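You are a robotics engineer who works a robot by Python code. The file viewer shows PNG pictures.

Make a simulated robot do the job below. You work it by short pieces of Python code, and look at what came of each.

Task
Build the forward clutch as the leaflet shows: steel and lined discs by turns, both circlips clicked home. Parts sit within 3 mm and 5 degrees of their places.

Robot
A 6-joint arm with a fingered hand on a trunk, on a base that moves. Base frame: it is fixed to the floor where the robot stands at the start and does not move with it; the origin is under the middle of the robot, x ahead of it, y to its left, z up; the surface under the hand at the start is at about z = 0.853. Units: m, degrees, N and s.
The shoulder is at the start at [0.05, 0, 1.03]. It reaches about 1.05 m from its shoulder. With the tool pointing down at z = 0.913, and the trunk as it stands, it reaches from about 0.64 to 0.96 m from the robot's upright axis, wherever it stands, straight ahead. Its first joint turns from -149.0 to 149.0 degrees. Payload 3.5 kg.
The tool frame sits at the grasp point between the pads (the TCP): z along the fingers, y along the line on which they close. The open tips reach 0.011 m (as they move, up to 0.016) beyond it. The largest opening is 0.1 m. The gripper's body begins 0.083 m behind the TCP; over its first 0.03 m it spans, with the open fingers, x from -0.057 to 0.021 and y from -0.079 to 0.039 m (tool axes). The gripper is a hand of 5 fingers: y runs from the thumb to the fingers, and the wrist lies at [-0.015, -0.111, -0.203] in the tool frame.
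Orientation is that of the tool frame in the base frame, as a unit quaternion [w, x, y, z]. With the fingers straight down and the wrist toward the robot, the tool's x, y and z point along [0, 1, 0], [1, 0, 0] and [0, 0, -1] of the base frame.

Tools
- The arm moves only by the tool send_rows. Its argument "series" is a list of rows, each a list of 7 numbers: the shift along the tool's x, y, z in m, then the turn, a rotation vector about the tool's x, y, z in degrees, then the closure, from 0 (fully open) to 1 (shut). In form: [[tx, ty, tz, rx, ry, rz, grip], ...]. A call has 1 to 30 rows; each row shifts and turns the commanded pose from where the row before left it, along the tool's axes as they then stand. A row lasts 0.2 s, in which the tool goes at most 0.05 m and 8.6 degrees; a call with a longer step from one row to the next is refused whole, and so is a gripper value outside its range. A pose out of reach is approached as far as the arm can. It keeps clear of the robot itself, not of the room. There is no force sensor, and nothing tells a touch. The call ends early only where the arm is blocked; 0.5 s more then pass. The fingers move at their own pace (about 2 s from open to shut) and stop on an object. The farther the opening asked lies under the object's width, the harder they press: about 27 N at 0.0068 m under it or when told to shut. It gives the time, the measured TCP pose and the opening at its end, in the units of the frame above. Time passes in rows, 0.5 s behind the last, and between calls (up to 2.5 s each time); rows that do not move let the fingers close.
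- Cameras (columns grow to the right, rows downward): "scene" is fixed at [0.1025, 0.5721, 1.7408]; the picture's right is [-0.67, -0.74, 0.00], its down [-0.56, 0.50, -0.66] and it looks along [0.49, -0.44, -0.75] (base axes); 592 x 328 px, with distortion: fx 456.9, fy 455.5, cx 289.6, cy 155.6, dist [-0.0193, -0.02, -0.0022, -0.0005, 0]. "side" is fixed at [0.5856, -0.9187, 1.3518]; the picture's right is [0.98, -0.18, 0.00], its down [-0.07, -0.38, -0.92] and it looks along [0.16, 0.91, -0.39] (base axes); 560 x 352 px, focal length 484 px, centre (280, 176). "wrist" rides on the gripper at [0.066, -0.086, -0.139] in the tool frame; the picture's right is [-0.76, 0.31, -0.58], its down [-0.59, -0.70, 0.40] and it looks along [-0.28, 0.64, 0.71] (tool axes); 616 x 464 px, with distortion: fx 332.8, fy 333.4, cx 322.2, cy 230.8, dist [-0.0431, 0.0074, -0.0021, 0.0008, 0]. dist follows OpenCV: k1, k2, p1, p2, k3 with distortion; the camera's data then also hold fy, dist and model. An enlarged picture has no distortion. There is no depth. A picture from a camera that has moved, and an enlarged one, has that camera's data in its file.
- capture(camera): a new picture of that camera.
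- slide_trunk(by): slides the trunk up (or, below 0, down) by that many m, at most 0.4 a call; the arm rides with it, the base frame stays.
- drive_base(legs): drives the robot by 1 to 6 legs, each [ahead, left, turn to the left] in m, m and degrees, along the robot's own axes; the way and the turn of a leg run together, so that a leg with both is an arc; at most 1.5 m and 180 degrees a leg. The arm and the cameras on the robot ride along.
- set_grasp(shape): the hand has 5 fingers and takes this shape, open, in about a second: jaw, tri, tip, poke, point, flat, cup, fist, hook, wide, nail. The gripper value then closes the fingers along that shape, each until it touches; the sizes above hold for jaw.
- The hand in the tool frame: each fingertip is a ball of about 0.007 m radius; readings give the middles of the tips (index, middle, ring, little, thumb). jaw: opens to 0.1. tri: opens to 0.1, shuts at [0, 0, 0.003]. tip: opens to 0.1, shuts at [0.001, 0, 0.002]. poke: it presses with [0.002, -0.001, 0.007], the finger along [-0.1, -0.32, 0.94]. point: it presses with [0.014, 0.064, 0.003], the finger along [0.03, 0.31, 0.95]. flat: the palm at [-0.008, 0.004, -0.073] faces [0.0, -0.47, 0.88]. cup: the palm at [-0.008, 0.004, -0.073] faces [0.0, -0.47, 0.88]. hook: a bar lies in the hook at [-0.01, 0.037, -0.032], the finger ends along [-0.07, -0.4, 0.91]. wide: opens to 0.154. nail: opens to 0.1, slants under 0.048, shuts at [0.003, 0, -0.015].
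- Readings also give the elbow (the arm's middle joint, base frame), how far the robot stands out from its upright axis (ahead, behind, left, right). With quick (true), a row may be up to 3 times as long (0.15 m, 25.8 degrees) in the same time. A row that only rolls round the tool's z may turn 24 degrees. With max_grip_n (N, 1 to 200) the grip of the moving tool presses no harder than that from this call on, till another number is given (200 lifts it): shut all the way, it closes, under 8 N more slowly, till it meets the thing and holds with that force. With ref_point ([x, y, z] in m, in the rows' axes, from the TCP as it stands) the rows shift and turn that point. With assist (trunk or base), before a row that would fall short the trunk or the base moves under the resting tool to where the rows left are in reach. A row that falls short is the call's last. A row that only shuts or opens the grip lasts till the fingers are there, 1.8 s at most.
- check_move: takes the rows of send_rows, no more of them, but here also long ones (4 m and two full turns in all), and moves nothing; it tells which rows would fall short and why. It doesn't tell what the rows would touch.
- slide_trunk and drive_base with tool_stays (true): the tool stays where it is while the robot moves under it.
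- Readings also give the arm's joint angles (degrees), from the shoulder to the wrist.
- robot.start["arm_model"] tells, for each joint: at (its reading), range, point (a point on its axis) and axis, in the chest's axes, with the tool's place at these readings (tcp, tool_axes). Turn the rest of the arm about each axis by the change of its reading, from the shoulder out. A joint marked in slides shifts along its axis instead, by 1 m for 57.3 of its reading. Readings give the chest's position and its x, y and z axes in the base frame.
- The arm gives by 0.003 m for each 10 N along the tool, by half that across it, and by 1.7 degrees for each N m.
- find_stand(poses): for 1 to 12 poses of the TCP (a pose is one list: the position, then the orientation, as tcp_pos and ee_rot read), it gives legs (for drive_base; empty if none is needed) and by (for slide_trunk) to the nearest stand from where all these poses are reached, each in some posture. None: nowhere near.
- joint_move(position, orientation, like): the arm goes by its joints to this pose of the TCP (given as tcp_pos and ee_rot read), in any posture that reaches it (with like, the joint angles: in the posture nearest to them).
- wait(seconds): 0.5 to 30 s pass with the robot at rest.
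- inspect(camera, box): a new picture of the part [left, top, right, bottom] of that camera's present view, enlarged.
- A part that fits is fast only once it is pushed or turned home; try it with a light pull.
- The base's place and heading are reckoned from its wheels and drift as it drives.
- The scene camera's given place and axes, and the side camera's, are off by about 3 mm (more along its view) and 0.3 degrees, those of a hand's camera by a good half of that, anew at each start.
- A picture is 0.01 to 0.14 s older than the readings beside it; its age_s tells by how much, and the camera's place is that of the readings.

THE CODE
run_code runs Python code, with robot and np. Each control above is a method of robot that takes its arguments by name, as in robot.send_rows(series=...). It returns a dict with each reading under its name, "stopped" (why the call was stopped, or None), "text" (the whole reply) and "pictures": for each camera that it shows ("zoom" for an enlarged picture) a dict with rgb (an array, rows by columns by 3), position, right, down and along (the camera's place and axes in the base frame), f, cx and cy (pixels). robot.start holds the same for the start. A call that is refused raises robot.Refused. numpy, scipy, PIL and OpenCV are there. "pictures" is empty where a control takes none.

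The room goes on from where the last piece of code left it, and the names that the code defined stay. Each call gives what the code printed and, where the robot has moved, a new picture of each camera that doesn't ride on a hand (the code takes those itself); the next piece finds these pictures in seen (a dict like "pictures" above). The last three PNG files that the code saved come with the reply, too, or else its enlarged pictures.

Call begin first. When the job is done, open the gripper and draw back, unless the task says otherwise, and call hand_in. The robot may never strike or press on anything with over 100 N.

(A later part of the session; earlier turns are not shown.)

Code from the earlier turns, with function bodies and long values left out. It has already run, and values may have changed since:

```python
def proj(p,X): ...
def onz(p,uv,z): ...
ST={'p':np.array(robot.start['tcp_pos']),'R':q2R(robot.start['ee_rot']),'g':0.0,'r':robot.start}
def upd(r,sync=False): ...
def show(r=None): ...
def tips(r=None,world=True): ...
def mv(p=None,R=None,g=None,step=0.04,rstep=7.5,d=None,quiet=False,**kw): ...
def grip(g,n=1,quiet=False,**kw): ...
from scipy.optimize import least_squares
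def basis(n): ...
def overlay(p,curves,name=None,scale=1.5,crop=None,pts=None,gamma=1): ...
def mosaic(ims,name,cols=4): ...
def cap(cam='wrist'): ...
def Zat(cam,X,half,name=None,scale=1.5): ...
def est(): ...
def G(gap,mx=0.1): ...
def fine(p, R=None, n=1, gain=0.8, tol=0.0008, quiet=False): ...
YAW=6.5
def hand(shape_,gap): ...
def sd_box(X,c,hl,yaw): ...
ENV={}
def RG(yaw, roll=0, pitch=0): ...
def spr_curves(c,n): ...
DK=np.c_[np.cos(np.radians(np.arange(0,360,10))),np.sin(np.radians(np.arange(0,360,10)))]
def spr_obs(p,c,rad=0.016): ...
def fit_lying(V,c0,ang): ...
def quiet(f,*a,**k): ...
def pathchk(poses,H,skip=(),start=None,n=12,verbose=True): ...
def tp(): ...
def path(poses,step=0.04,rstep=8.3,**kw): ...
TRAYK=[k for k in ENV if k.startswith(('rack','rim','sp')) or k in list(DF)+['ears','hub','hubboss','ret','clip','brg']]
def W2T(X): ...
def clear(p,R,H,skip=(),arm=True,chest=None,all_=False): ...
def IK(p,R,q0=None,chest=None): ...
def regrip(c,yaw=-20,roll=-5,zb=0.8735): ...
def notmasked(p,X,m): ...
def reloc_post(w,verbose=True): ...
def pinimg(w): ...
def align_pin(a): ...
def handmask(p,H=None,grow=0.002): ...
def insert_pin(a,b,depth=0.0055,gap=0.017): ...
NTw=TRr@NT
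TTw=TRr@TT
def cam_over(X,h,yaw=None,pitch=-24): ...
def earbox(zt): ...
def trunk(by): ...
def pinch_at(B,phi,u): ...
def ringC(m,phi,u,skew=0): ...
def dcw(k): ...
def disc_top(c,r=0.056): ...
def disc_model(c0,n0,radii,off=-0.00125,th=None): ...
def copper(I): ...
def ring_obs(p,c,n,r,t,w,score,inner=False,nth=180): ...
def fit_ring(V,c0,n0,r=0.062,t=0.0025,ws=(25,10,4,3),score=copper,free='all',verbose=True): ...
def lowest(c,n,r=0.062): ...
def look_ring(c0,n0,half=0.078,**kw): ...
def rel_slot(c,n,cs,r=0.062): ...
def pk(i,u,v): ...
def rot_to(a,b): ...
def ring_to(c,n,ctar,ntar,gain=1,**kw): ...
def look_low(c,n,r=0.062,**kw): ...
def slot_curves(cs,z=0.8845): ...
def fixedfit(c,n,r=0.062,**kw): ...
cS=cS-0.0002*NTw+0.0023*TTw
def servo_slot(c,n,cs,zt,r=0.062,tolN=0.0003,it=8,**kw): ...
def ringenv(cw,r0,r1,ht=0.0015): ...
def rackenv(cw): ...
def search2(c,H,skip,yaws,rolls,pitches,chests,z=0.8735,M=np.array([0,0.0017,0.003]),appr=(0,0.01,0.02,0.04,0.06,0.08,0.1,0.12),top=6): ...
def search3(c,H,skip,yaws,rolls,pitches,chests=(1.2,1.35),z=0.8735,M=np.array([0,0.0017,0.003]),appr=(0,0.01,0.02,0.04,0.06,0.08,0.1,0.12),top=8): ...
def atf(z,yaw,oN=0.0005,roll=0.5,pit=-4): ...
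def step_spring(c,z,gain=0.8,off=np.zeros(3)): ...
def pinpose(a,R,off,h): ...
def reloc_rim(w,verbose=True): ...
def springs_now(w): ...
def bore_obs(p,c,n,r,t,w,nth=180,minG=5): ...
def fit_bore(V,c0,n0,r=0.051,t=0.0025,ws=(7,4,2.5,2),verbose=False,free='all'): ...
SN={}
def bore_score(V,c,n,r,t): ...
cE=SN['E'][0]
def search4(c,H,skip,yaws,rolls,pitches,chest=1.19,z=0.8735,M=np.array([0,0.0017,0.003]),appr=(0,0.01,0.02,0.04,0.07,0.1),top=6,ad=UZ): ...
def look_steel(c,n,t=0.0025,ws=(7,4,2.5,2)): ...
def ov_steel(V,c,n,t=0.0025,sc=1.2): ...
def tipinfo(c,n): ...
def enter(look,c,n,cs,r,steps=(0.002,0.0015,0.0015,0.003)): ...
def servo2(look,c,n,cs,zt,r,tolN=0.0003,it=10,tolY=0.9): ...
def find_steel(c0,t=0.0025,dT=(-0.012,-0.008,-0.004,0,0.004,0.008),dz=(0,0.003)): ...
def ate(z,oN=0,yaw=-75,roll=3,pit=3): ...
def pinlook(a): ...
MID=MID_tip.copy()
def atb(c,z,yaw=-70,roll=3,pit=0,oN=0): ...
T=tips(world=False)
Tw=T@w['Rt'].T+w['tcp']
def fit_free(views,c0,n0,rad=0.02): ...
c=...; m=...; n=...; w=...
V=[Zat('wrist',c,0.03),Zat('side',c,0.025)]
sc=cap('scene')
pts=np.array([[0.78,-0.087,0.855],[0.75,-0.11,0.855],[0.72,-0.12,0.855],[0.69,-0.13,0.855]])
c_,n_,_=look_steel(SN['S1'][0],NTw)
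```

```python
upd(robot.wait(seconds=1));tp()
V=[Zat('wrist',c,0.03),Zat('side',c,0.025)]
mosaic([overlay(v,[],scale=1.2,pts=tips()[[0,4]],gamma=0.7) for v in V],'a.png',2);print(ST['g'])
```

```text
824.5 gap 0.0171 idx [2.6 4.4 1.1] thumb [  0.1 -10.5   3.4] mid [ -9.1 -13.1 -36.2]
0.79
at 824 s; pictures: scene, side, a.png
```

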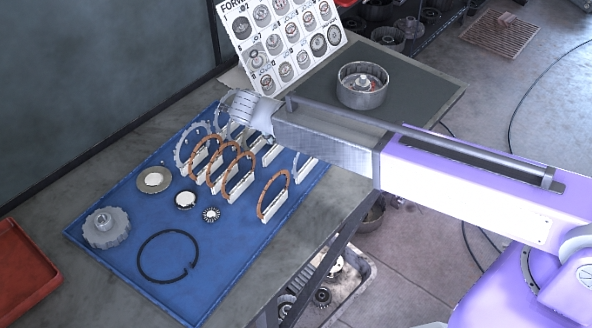

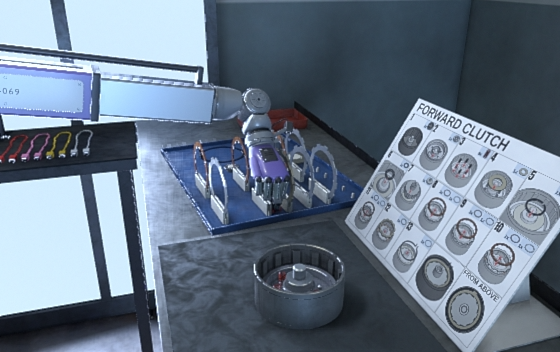

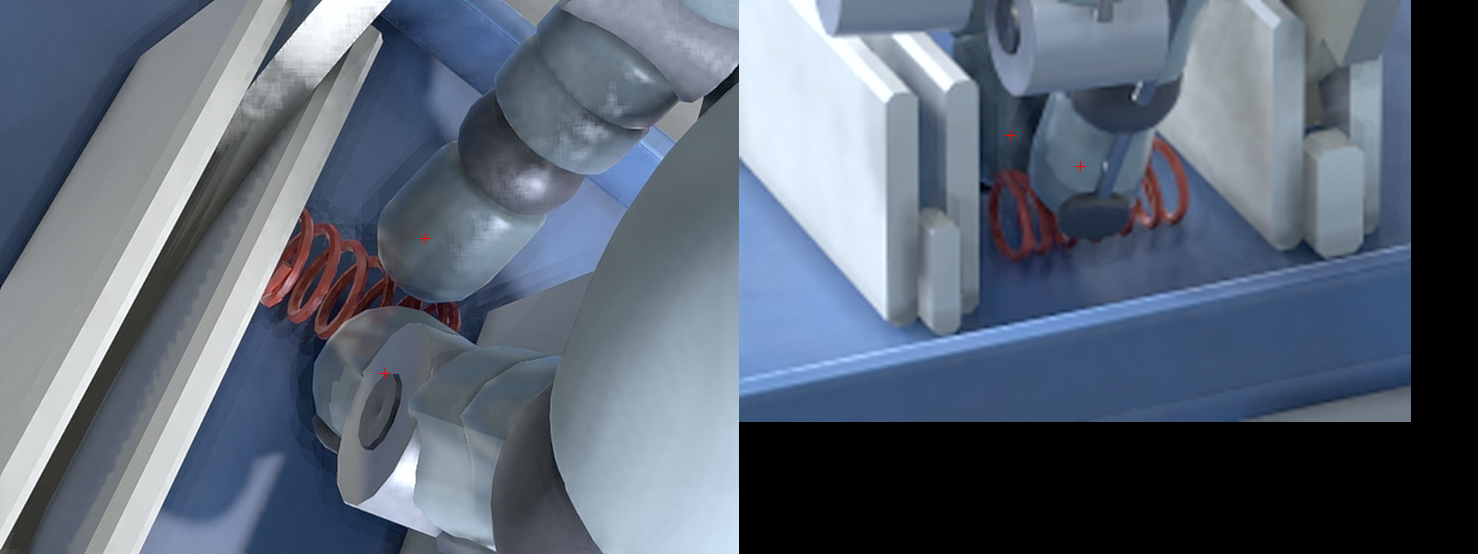

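```python
grip(G(0.034),n=2,max_grip_n=200,quiet=True);tp()
grip(G(0.020),n=2,quiet=True);tp()
V=[Zat('wrist',c,0.03),Zat('side',c,0.025)];w=V[0]
c,n=fit_lying(V,np.r_[c[:2],0.8605],(10,25));m=w['tcp']+w['Rt']@MID
print('spring N,T',np.round([(c-cE)@NTw*1000,(c-cE)@TTw*1000],1),'spring-pinch N,T,z',np.round([(c-m)@NTw*1000,(c-m)@TTw*1000,(c-m)[2]*1000],1))
mosaic([overlay(v,spr_curves(c,n),scale=1.2,pts=tips()[[0,4]],gamma=0.7) for v in V],'a.png',2)
```

```text
825.7 gap 0.0375 idx [-0.3 23.8  3.7] thumb [  0.  -24.7   3.4] mid [ -9.1 -10.1 -33.7]
827.9 gap 0.0245 idx [ 0.7 15.5  2.9] thumb [ -0.6 -16.8   2.1] mid [ -9.2 -12.  -32.3]
lying [0.7503 0.0392 0.8605] 12.0 0.9
spring N,T [-25.9 -36.6] spring-pinch N,T,z [ 3.7 -1.6 -4.7]
at 828 s; pictures: scene, side, a.png
```

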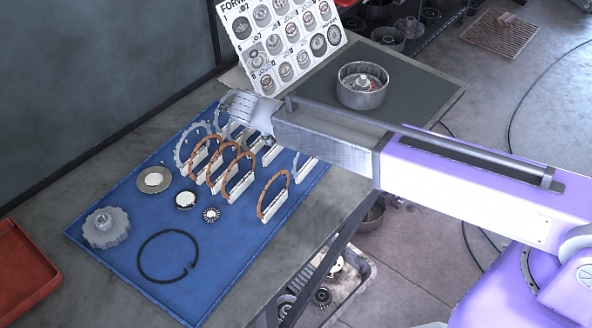

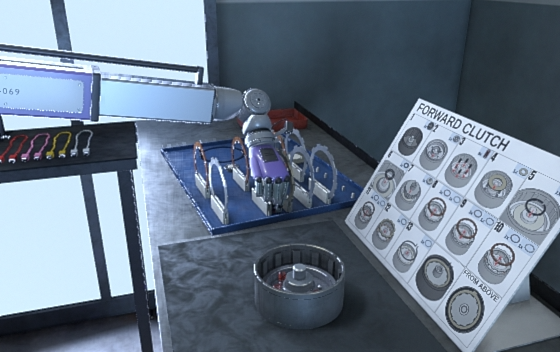

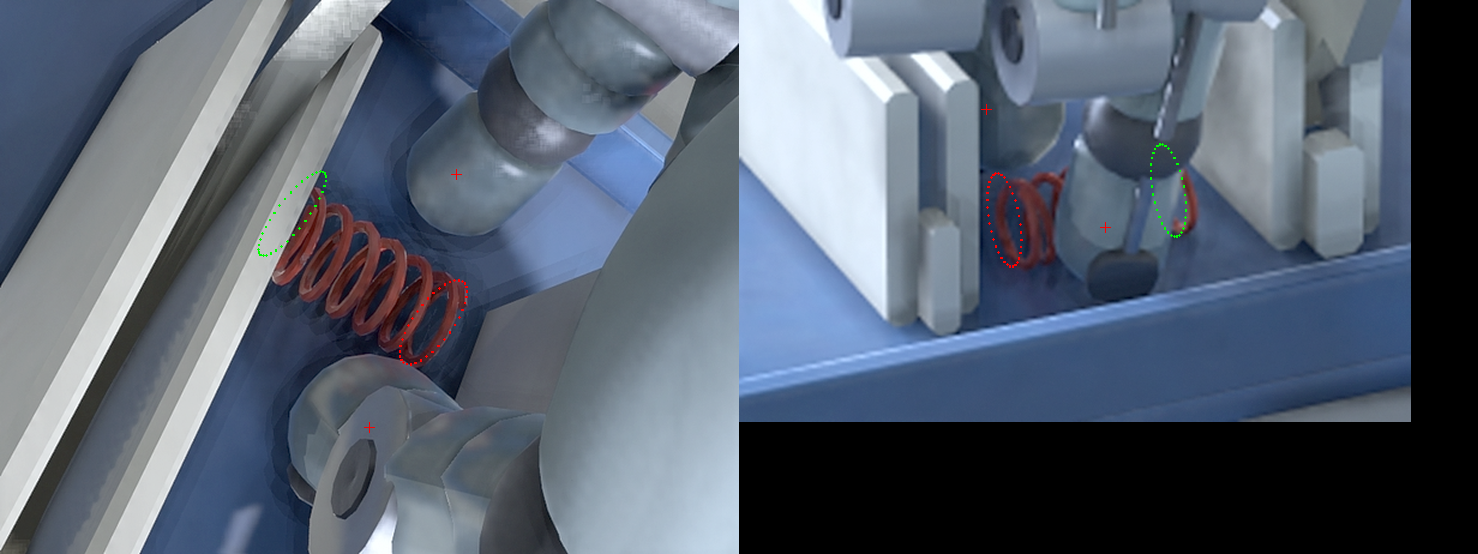

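```python
mv(d=[0,0,0.003],quiet=True);grip(G(0.034),n=1,quiet=True);tp()
for k,o in (('S2',-0.0498),('E',0.0001)):
    for sgn in (-1,):
        ct_=W2T((np.r_[cS[:2],0.862]+o*NTw+(-0.142+sgn*0.049)*TTw)[None])[0]
        ENV['chock'+k]=(lambda ct_,hw:(lambda X:sd_box(X,ct_,np.array([hw,0.002,0.007]),YAW)))(ct_,0.003 if k=='E' else 0.002)
        if 'chock'+k not in TRAYK: TRAYK.append('chock'+k)
H32=hand('tip',0.031)
for T_ in (-0.058,-0.061,-0.064,-0.0665):
  c0=np.r_[cE[:2],0.8605]-0.026*NTw+T_*TTw;out=[]
  for yaw in (8,13.7,20):
    for roll in (10,15,20,25,30):
      for pit in (-5,0,5):
        R=RG(yaw,roll,pit);p=np.r_[c0[:2],0.8638]-R@MID
        cl=min(clear(p+[0,0,dz],R,H32,skip=('spb','table')) for dz in (0,0.005,0.01,0.02,0.04));out.append((cl[0],yaw,roll,pit,cl[1:],clear(p,R,H32,skip=('spb','table','rimR')),IK(p,R)[1]))
  out.sort(key=lambda o:-o[0]);print(T_,out[0],'\n    ',[o for o in out if o[1]==13.7 and o[3]==0][0])
```

```text
833.6 gap 0.0279 idx [ 0.2 23.7  3.7] thumb [ -0.7 -23.8   3.7] mid [ -9.2 -12.  -32.3]
-0.058 (-0.0065, 8, 25, 5, ('E', (0, 23, 3)), (-0.0021, 'chockS2', (0, -22, 3)), True) 
     (-0.0083, 13.7, 25, 0, ('E', (4, 24, -17)), (-0.0021, 'E', (5, 27, -35)), True)
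-0.061 (-0.0065, 8, 20, 5, ('E', (1, 23, 3)), (-0.0009, 'E', (5, 27, -35)), True) 
     (-0.007, 13.7, 30, 0, ('E', (3, 23, -11)), (0.0026, 'chockE', (0, 22, 3)), True)
-0.064 (-0.0045, 8, 25, -5, ('E', (1, 22, 3)), (0.0039, 'chockS2', (0, -22, 3)), True) 
     (-0.0067, 13.7, 30, 0, ('E', (0, 22, 3)), (0.0056, 'chockE', (0, 22, 3)), True)
-0.0665 (-0.0042, 8, 15, 0, ('rimR', (0, 23, 3)), (0.0015, 'E', (6, 27, -41)), True) 
     (-0.0049, 13.7, 25, 0, ('E', (0, 23, 3)), (0.0061, 'E', (5, 27, -35)), True)
at 834 s; pictures: scene, side
```

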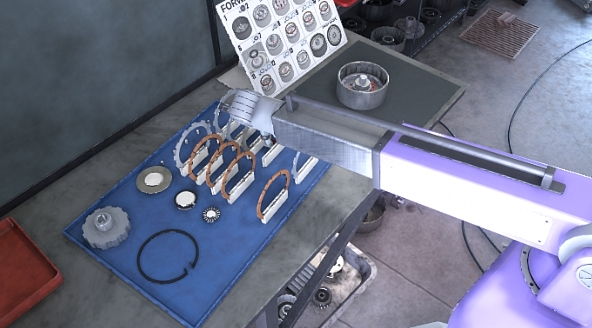

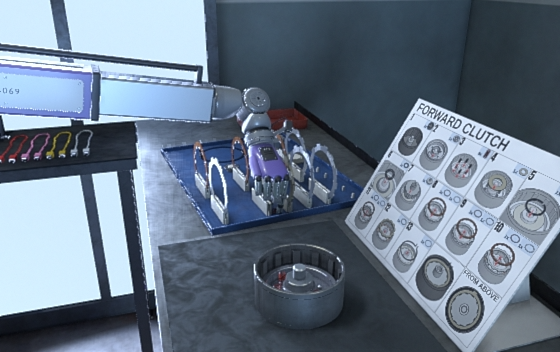

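```python
for N_ in (-0.026,-0.031):
 for T_ in (-0.059,-0.061,-0.063,-0.0655):
  c0=np.r_[cE[:2],0.8605]+N_*NTw+T_*TTw;out=[]
  for roll in (15,20,25,30,35):
    R=RG(13.7,roll,0);p=np.r_[c0[:2],0.8635]-R@MID
    way=[p,p+[0,0,0.006]-0.001*TTw,p+[0,0,0.013]-0.004*TTw,p+[0,0,0.018]-0.012*TTw,p+[0,0,0.03]-0.025*TTw]
    cl=min(clear(p_,R,H32,skip=('spb','table')) for p_ in way);out.append((cl[0],roll,cl[1:],clear(p,R,H32,skip=('spb','table'),all_=True)[:3]))
  out.sort(key=lambda o:-o[0]);print(N_,T_,out[0])
```

```text
-0.026 -0.059 (0.0006, 30, ('chockE', (0, 22, 3)), [(0.0006, 'chockE', (0, 22, 3)), (0.0009, 'rimR', (0, -30, -10)), (0.001, 'chockS2', (0, -23, 3))])
-0.026 -0.061 (0.0, 25, ('rimR', (0, -26, -4)), [(0.0, 'rimR', (0, -26, -4)), (0.0009, 'E', (5, 27, -35)), (0.0026, 'chockE', (0, 23, 3))])
-0.026 -0.063 (-0.0013, 20, ('rimR', (0, -26, -4)), [(-0.0013, 'rimR', (0, -26, -4)), (-0.0006, 'E', (6, 27, -41)), (0.0046, 'chockE', (0, 22, 3))])
-0.026 -0.0655 (-0.0031, 15, ('rimR', (0, -26, -4)), [(-0.0031, 'rimR', (0, -26, -4)), (-0.0021, 'E', (6, 27, -48)), (0.0071, 'chockE', (0, 23, 3))])
-0.031 -0.059 (0.0009, 30, ('rimR', (0, -30, -10)), [(0.0009, 'rimR', (0, -30, -10)), (0.0011, 'chockS2', (0, -23, 3)), (0.0022, 'chockE', (0, 22, 3))])
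-0.031 -0.061 (0.0, 25, ('rimR', (0, -26, -4)), [(0.0, 'rimR', (0, -26, -4)), (0.001, 'E', (5, 27, -35)), (0.0031, 'chockS2', (0, -22, 3))])
-0.031 -0.063 (-0.0013, 20, ('rimR', (0, -26, -4)), [(-0.0013, 'rimR', (0, -26, -4)), (-0.0005, 'E', (6, 27, -41)), (0.0051, 'chockS2', (0, -23, 3))])
-0.031 -0.0655 (-0.0031, 15, ('rimR', (0, -26, -4)), [(-0.0031, 'rimR', (0, -26, -4)), (-0.002, 'E', (6, 27, -48)), (0.0076, 'chockS2', (0, -22, 3))])
at 834 s; pictures: none, as the robot has not moved
```

```python
def see_b(c):
    V=[Zat('wrist',c,0.03),Zat('side',c,0.025)];w=V[0]
    c,n=quiet(fit_lying,V,np.r_[c[:2],0.8605],(10,25));m=w['tcp']+w['Rt']@MID
    print('spring N,T',np.round([(c-cE)@NTw*1000,(c-cE)@TTw*1000],1),'axis',np.degrees(np.arctan2(n[1],n[0])).round(0),'spring-pinch N,T,z',np.round([(c-m)@NTw*1000,(c-m)@TTw*1000,(c-m)[2]*1000],1));return c,n,m,V
c,n,m,V=see_b(c)
tgt=c-0.002*NTw
mv(d=np.r_[(tgt-m)[:2],0.8675-m[2]],quiet=True);grip(G(0.016),n=2,quiet=True);tp()
c,n,m,V=see_b(c);tgt=c-0.002*NTw
print(clear(ST['mp']-[0,0,0.003],ST['mR'],hand('tip',0.012),skip=('spb','table'),all_=True))
mv(d=np.r_[(tgt-m)[:2]*0.6,0.8640-m[2]],step=0.002,quiet=True);c,n,m,V=see_b(c);show()
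for i in range(4):
    grip(1,n=1,max_grip_n=2.5,quiet=True);tp();T=tips(world=False)
    if T[0,1]-T[4,1]<0.0245: break
ims=[Zat('side',c,0.025)['rgb']]
mv(d=[0,0,0.005],step=0.005,quiet=True);tp();ims.append(Zat('side',c,0.025)['rgb'])
for i in range(2):
    upd(robot.wait(seconds=0.8));tp();ims.append(Zat('side',c,0.025)['rgb'])
ims.append(Zat('wrist',c,0.03)['rgb'])
mosaic(ims,'a.png',3)
```

```text
spring N,T [-26.  -36.2] axis 14.0 spring-pinch N,T,z [ 4.8 -1.5 -7.5]
840.2 gap 0.0138 idx [ 1.  14.9  3.2] thumb [ -0.2 -15.5   3.7] mid [ -8.9 -10.9 -31.5]
spring N,T [-25.6 -37.8] axis 21.0 spring-pinch N,T,z [ 1.9 -1.2 -7.4]
[(0.0026, 'E', (10, 28, -84)), (0.0074, 'rackS2', (-10, 12, -31)), (0.01, 'rackE', (3, 16, -17)), (0.0131, 'chockS2', (0, 13, 3))]
spring N,T [-27.1 -37. ] axis 30.0 spring-pinch N,T,z [-1.2  0.6 -3. ]
t 840.8 tcp [0.7506 0.0387 0.8661] err mm [ 0.4  0.8 -1.6] rot err [ 0.  -0.2  0.1] gap 0.015 J [-12.1, 79.8, 0.0, 12.1, -37.4, -82.4, 93.8] stopped None
842.0 gap 0.0058 idx [ 1.6 13.6  2.7] thumb [ 0.1 -7.9  3.4] mid [ -8.9 -10.9 -31.5]
842.7 gap 0.0084 idx [0.5 8.7 1.6] thumb [ 1.2 -5.9  1.5] mid [ -8.6 -12.6 -36. ]
843.9 gap 0.0001 idx [2.4 8.5 2.1] thumb [ 1.3 -6.7  4.1] mid [ -8.7 -10.5 -32.7]
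844.7 gap 0.0033 idx [1.7 5.6 1.2] thumb [ 1.6 -6.9  2. ] mid [ -8.2 -12.  -35.5]
at 845 s; pictures: scene, side, a.png
```

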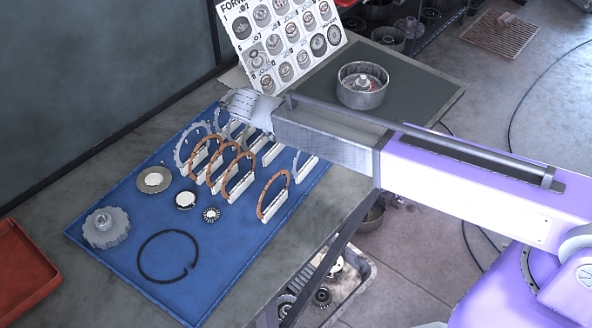

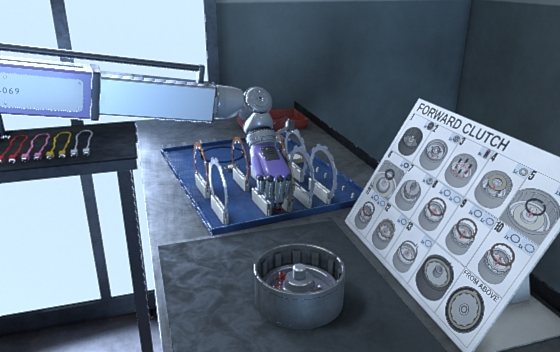

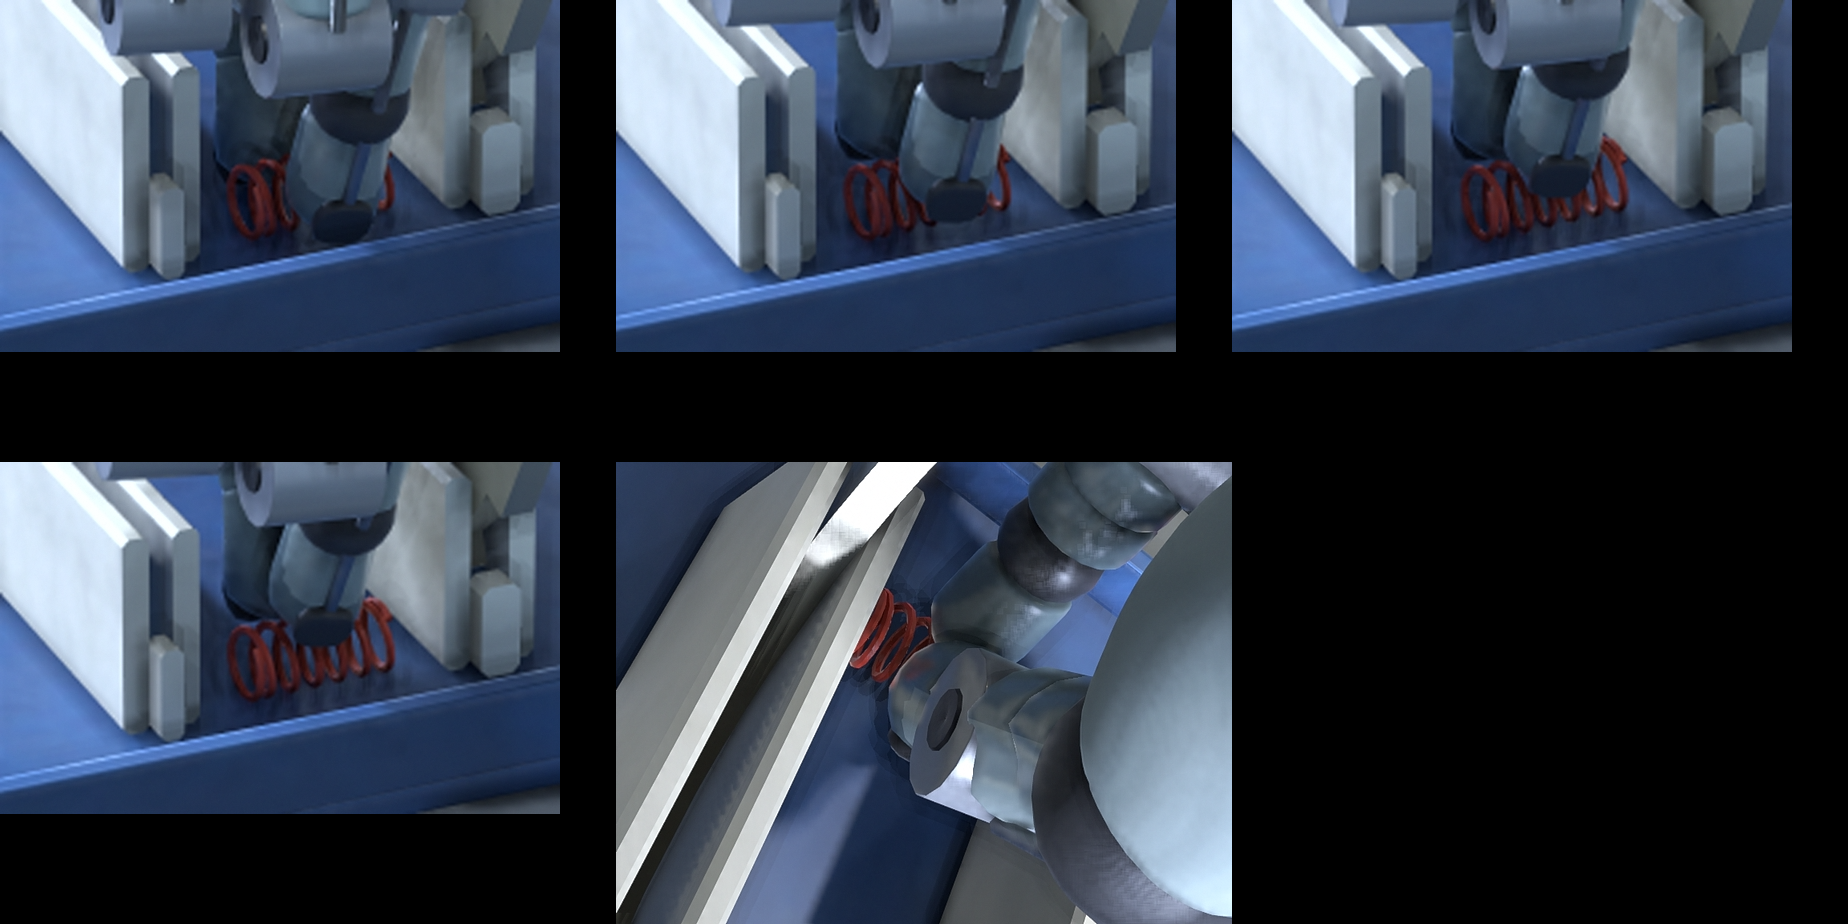

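```python
grip(G(0.042),n=2,max_grip_n=200,quiet=True);tp();mv(d=[0,0,0.001],quiet=True)
c,n,m,V=see_b(c);H42=hand('tip',0.042);IDX=np.array([0,0.028,0.0037])
def NT_(N_,T_,z): return np.r_[cE[:2],z]+N_*NTw+T_*TTw
def idxpose(N_,T_,roll,z=0.865,pit=-1.5):
    R=RG(-76.3,roll,pit);return NT_(N_,T_,z)-R@IDX,R
for roll in (4,7,10):
    print(roll,[clear(*idxpose(N_,T_,roll),H42,skip=('spb','table')) for N_,T_ in ((-0.018,-0.054),(-0.018,-0.035),(-0.021,-0.02))])
mosaic([overlay(v,spr_curves(c,n),scale=1.2,pts=tips()[[0,4]],gamma=0.7) for v in V],'a.png',2)
```

```text
846.8 gap 0.0415 idx [ 0.2 27.1  2.9] thumb [ -1.4 -29.    2.5] mid [ -9.3 -11.7 -31.6]
spring N,T [-27.3 -41.5] axis 19.0 spring-pinch N,T,z [ -1.3  -3.9 -10.4]
4 [(0.001, 'E', (10, 28, -84)), (0.0014, 'rackE', (4, 28, -17)), (0.0044, 'rackE', (4, 28, -17))]
7 [(0.0037, 'rackE', (0, -28, 3)), (0.0025, 'rackE', (4, 28, -17)), (0.0055, 'rackE', (4, 28, -17))]
10 [(0.0037, 'rackE', (0, -28, 3)), (0.0032, 'rackE', (1, 28, 3)), (0.0044, 'rackS2', (-11, 31, -31))]
at 847 s; pictures: scene, side, a.png
```

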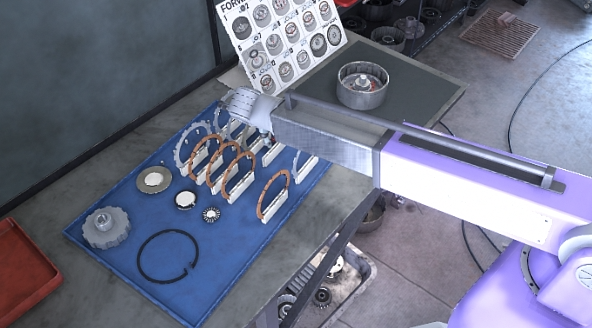

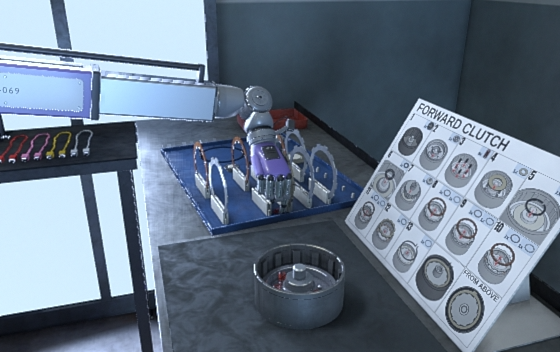

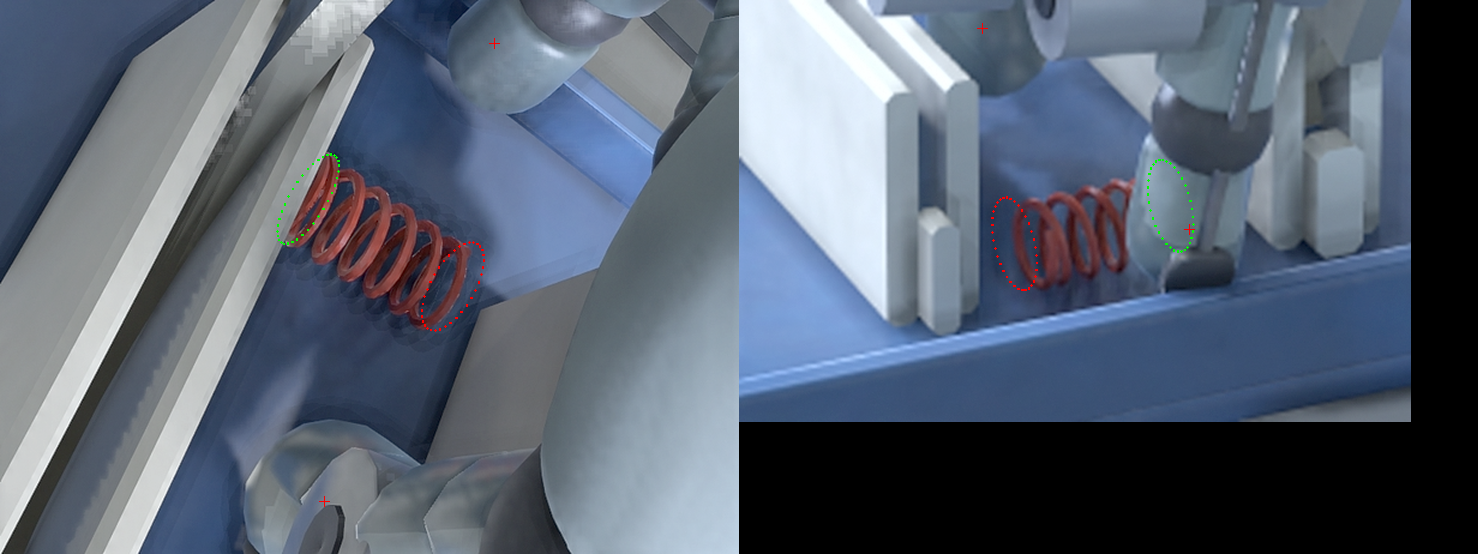

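```python
p1,R1=idxpose(-0.0185,-0.0585,8,z=0.869);print(pathchk([(p1,R1)],H42,skip=('spb','table')))
mv(p1,R1,step=0.003,rstep=3,quiet=True);p1,R1=idxpose(-0.0185,-0.058,8,z=0.8653);mv(p1,R1,quiet=True);fine(p1,R1,n=2,gain=0.6)
def tipNT():
    w=est();T=tips(world=False)@w['Rt'].T+w['tcp'];print('idx',np.round([(T[0]-cE)@NTw*1000,(T[0]-cE)@TTw*1000],1),T[0,2].round(4),'thumb',np.round([(T[4]-cE)@NTw*1000,(T[4]-cE)@TTw*1000],1),T[4,2].round(4))
tipNT();ims=[]
for i in range(2):
    mv(d=0.010*TTw,step=0.002,quiet=True);tipNT()
    ims+=[overlay(Zat('wrist',c+0.008*TTw,0.032),[],scale=1,gamma=0.7),overlay(Zat('side',c,0.025),[],scale=1,gamma=0.7)]
mosaic(ims,'a.png',2)
```

```text
path clearance (-0.0001, 'rimR', (0, 28, 3), array([0.751, 0.039, 0.874])) IK bad [] 0 end q [-12.2  79.7   0.   10.6 -36.8 -74.4  99.8]
(-0.0001, True)
fine err mm [-0.4  0.2 -0.3] rot [0.08 0.18 0.12]
idx [-17.4 -58.5] 0.8646 thumb [-18.8  -0.2] 0.867
idx [-16.9 -47.1] 0.8655 thumb [-18.3  11.2] 0.8679
idx [-18.5 -38.2] 0.8655 thumb [-19.9  20.1] 0.868
at 852 s; pictures: scene, side, a.png
```

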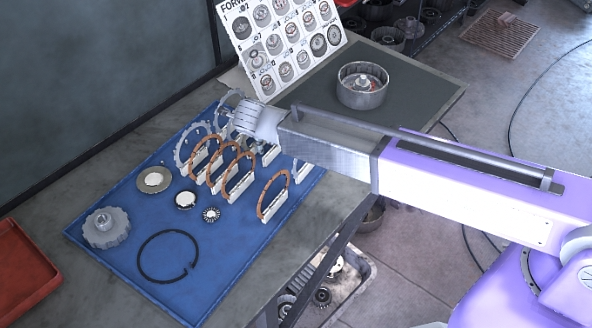

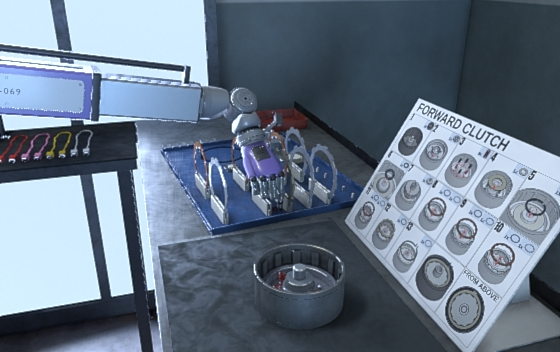

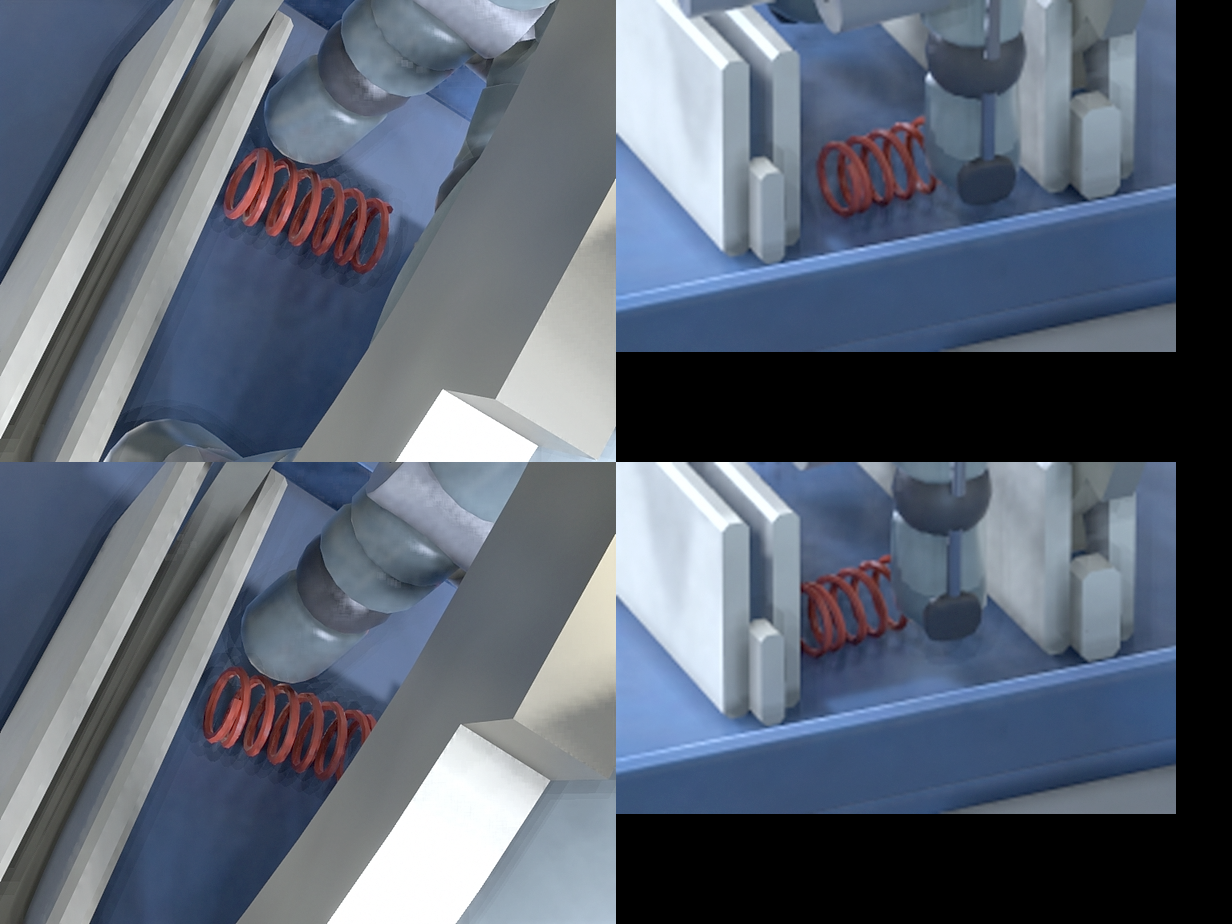

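```python
ims=[]
for i in range(2):
    d=0.010*TTw-0.0005*NTw
    print(clear(ST['p']+d,ST['R'],H42,skip=('spb','table'),all_=True)[:3])
    mv(d=d,step=0.002,quiet=True);tipNT();cg=NT_(-0.028,-0.016+0.009*i,0.8605)
    ims+=[overlay(Zat('wrist',cg,0.032),[],scale=1,gamma=0.7),overlay(Zat('side',cg,0.025),[],scale=1,gamma=0.7)]
mosaic(ims,'a.png',2)
```

```text
[(0.0039, 'rackE', (3, 28, -17)), (0.0068, 'rackS2', (-11, 31, -31)), (0.0086, 'E', (2, 28, -4))]
idx [-17.7 -27.7] 0.8639 thumb [-19.2  30.6] 0.8663
[(0.0044, 'rackE', (3, 28, -17)), (0.0065, 'rackS2', (-11, 31, -31)), (0.0091, 'E', (2, 28, -4))]
idx [-18.7 -16.2] 0.8634 thumb [-20.1  42. ] 0.8658
at 855 s; pictures: scene, side, a.png
```

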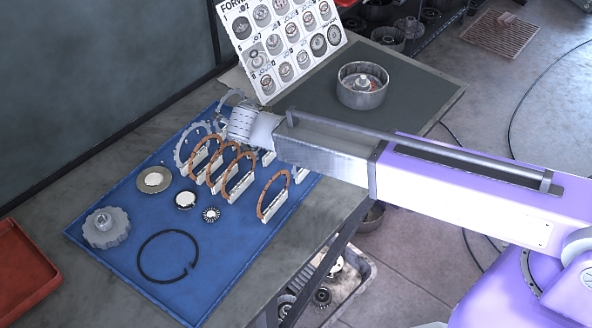

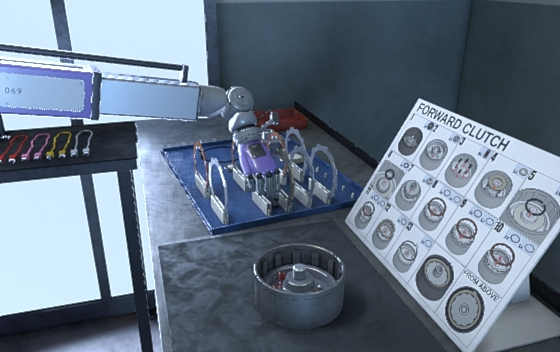

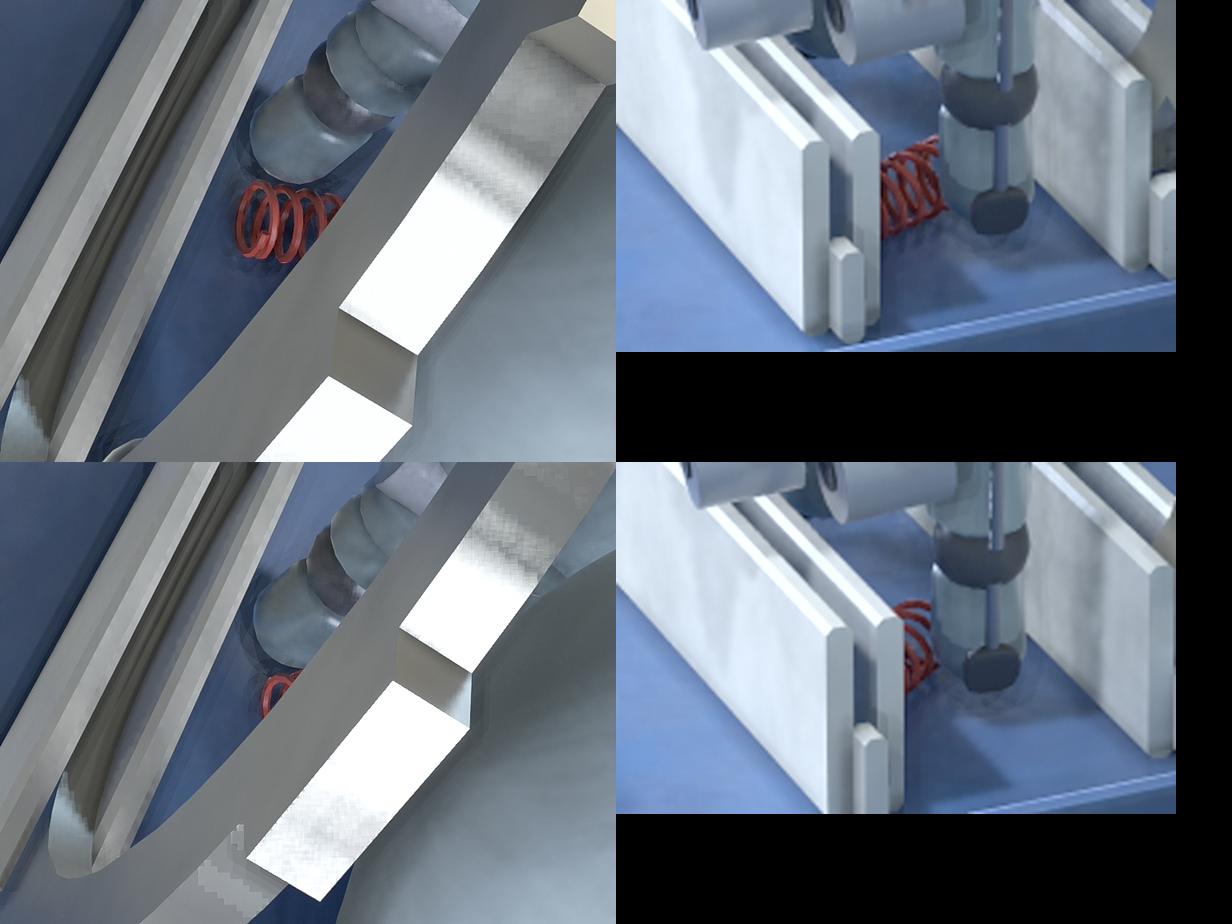

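```python
pp_,RR_=ST['p'].copy(),ST['R'].copy()
mv(d=-0.003*TTw,quiet=True);mv(d=[0,0,0.04]-0.004*NTw,step=0.008,quiet=True)
def peek(cg):
    V=[Zat('wrist',cg,0.035),Zat('side',cg,0.025),Zat('scene',cg,0.03)];return V
cg=NT_(-0.031,-0.008,0.8605)
print(clear(ST['p']-0.03*NTw-0.03*TTw,ST['R'],H42,skip=('spb',),all_=True))
mv(d=-0.03*NTw-0.03*TTw+[0,0,0.01],step=0.015,quiet=True)
V=peek(cg);mosaic([overlay(v,[],scale=1.1,gamma=0.7) for v in V],'a.png',2)
```

```text
[(0.0138, 'rackS2', (0, 28, 3)), (0.0247, 'S1', (-49, 18, -84)), (0.0298, 'chockS2', (0, 28, 3)), (0.0363, 'rimR', (0, 28, 3))]
at 858 s; pictures: scene, side, a.png
```

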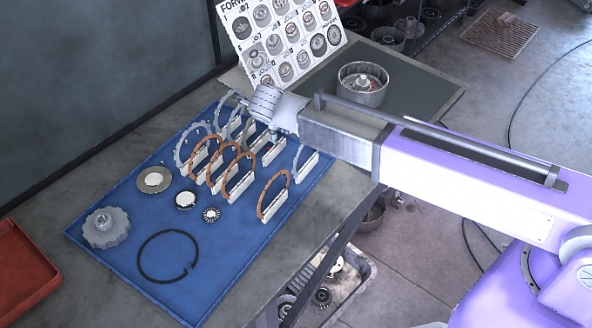

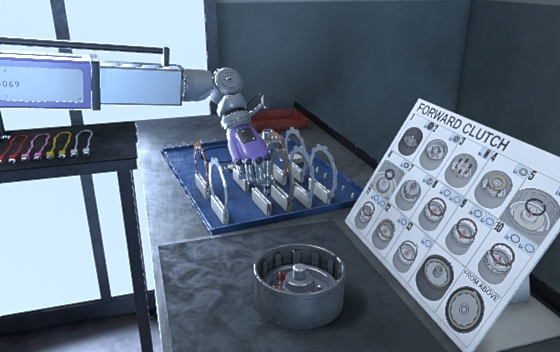

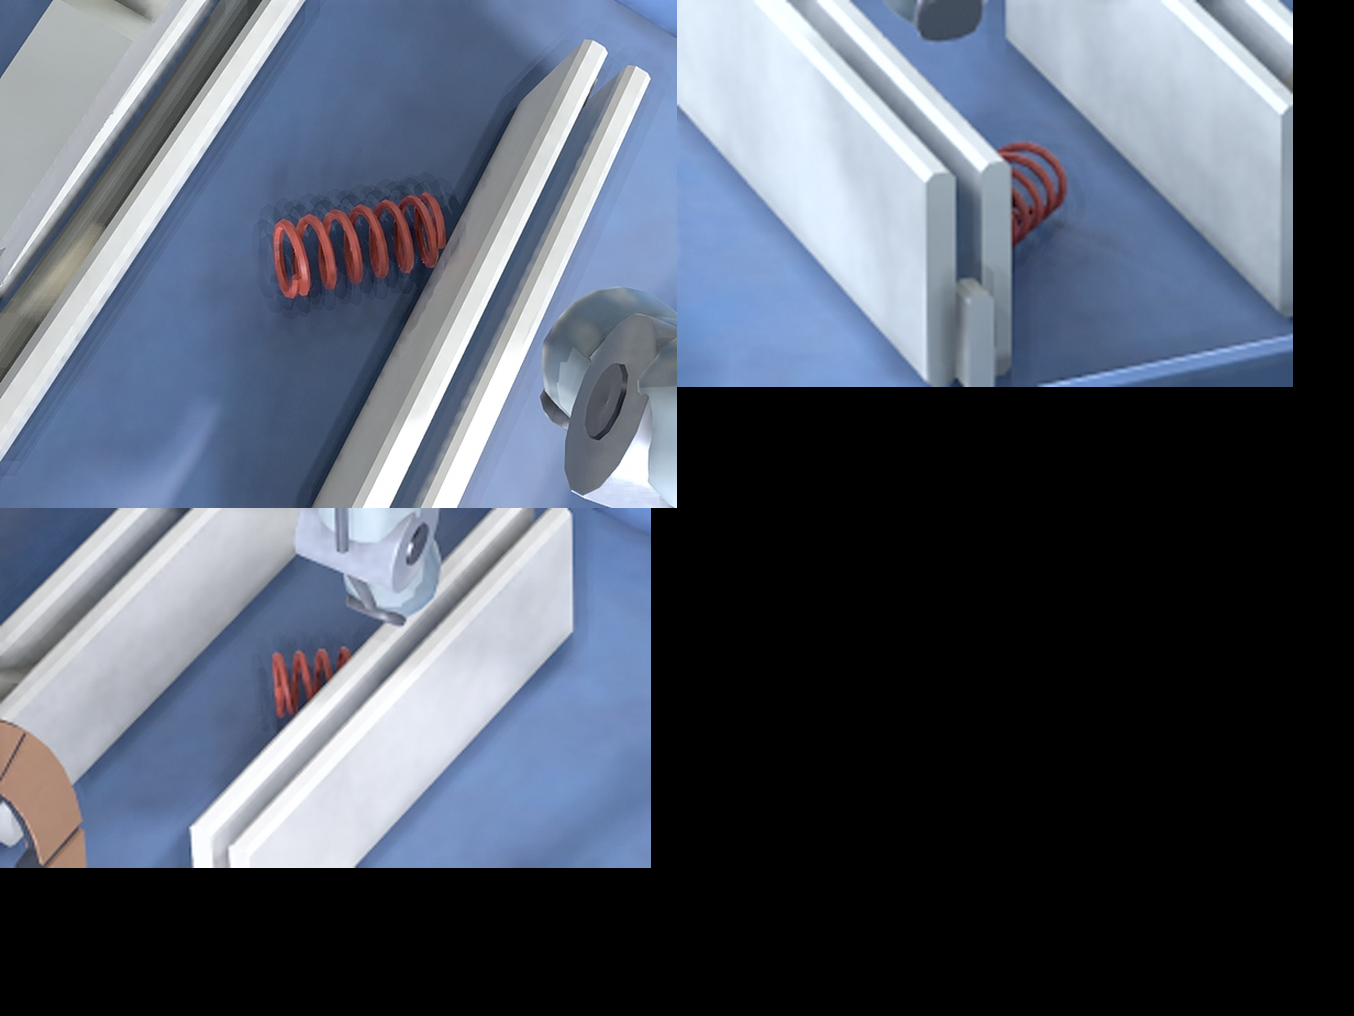

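```python
def fit_b(V,cg,angs=(45,70,95)):
    c,n=quiet(fit_lying,V[:1],cg,angs)
    if n@TTw<0 and abs(n@TTw)>0.3: n=-n
    N_,T_=(c-cE)@NTw,(c-cE)@TTw;th=np.degrees(np.arctan2(n@TTw,n@NTw));print('spring N,T',round(N_*1000,1),round(T_*1000,1),'skew',th.round(1));return c,n,N_,T_,th
c,n,N_,T_,th=fit_b(V,cg)
peekp,peekR=ST['p'].copy(),ST['R'].copy()
def rot2(a): a=np.radians(a);return np.array([np.cos(a),np.sin(a)]),np.array([np.sin(a),-np.cos(a)])
u_,v_=rot2(th);piv=np.array([N_,T_])-0.01075*u_-0.0055*v_;print('pivot',piv)
def fing(a,d=0.0118,s=0.019): u_,v_=rot2(a);return piv+s*u_+(0.0055+d)*v_+[0,0]
pts=[fing(th,0.0165)]+[fing(a)+[0,0.002*k/4] for k,a in enumerate(np.linspace(th,84,5))];print(np.round(np.array(pts)*1000,1))
def rollfor(N_): return float(np.interp(N_,[-0.03,-0.018,-0.015],[0,8,10]))
way=[idxpose(*pts[0],rollfor(pts[0][0]),z=0.90),idxpose(*pts[0],rollfor(pts[0][0]),z=0.8655)]+[idxpose(*q,rollfor(q[0]),z=0.8655) for q in pts[1:]]
pathchk(way,H42,skip=('spb','table'))
```

```text
spring N,T -32.5 -10.0 skew 40.7
pivot [-0.0442 -0.0129]
[[-15.5 -17.1]
 [-18.5 -13.6]
 [-18.8  -8.2]
 [-20.1  -3.1]
 [-22.2   1.8]
 [-25.    6.2]]
path clearance (0.0007, 'rackE', (1, 28, 3), array([0.749, 0.087, 0.887])) IK bad [] 0 end q [-17.8  79.8   0.   11.2 -36.1 -81.5 101.4]
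at 858 s; pictures: none, as the robot has not moved
```

```python
pts[0]=np.array([-0.0175,-0.0185])
way=[idxpose(*pts[0],8,z=0.905),idxpose(*pts[0],8,z=0.868)]
pathchk(way,H42,skip=('spb','table'))
mv(*way[0],step=0.015,quiet=True);fine(*way[0],n=1,gain=0.6);mv(*way[1],step=0.008,quiet=True)
p1,R1=idxpose(*pts[0],8,z=0.8655);mv(p1,R1,quiet=True);fine(p1,R1,n=1,gain=0.6);tipNT()
path([(*idxpose(*q,rollfor(q[0]),z=0.8655),ST['g']) for q in pts[1:]],step=0.0015,rstep=1);tipNT()
mv(d=0.002*NTw,quiet=True);mv(d=[0,0,0.04],step=0.008,quiet=True);mv(peekp,peekR,step=0.015,quiet=True)
V=peek(cg);c,n,N_,T_,th=fit_b(V,NT_(-0.036,-0.003,0.8605))
mosaic([overlay(v,spr_curves(c,n),scale=1.1,gamma=0.7) for v in V],'a.png',2)
```

```text
path clearance (0.0025, 'rackE', (3, 28, -11), array([0.747, 0.086, 0.875])) IK bad [] 0 end q [-15.7  79.6   0.   10.7 -36.9 -76.4 102.7]
fine err mm [-0.4  0.2  0. ] rot [-0.    0.06  0.1 ]
fine err mm [-0.6  1.8 -1.1] rot [0.02 0.11 0.16]
idx [-16.2 -17.4] 0.864 thumb [-17.7  40.9] 0.8663
idx [-24.2   5.4] 0.8645 thumb [-25.5  63.7] 0.8667
spring N,T -38.9 -3.5 skew 87.9
at 871 s; pictures: scene, side, a.png
```

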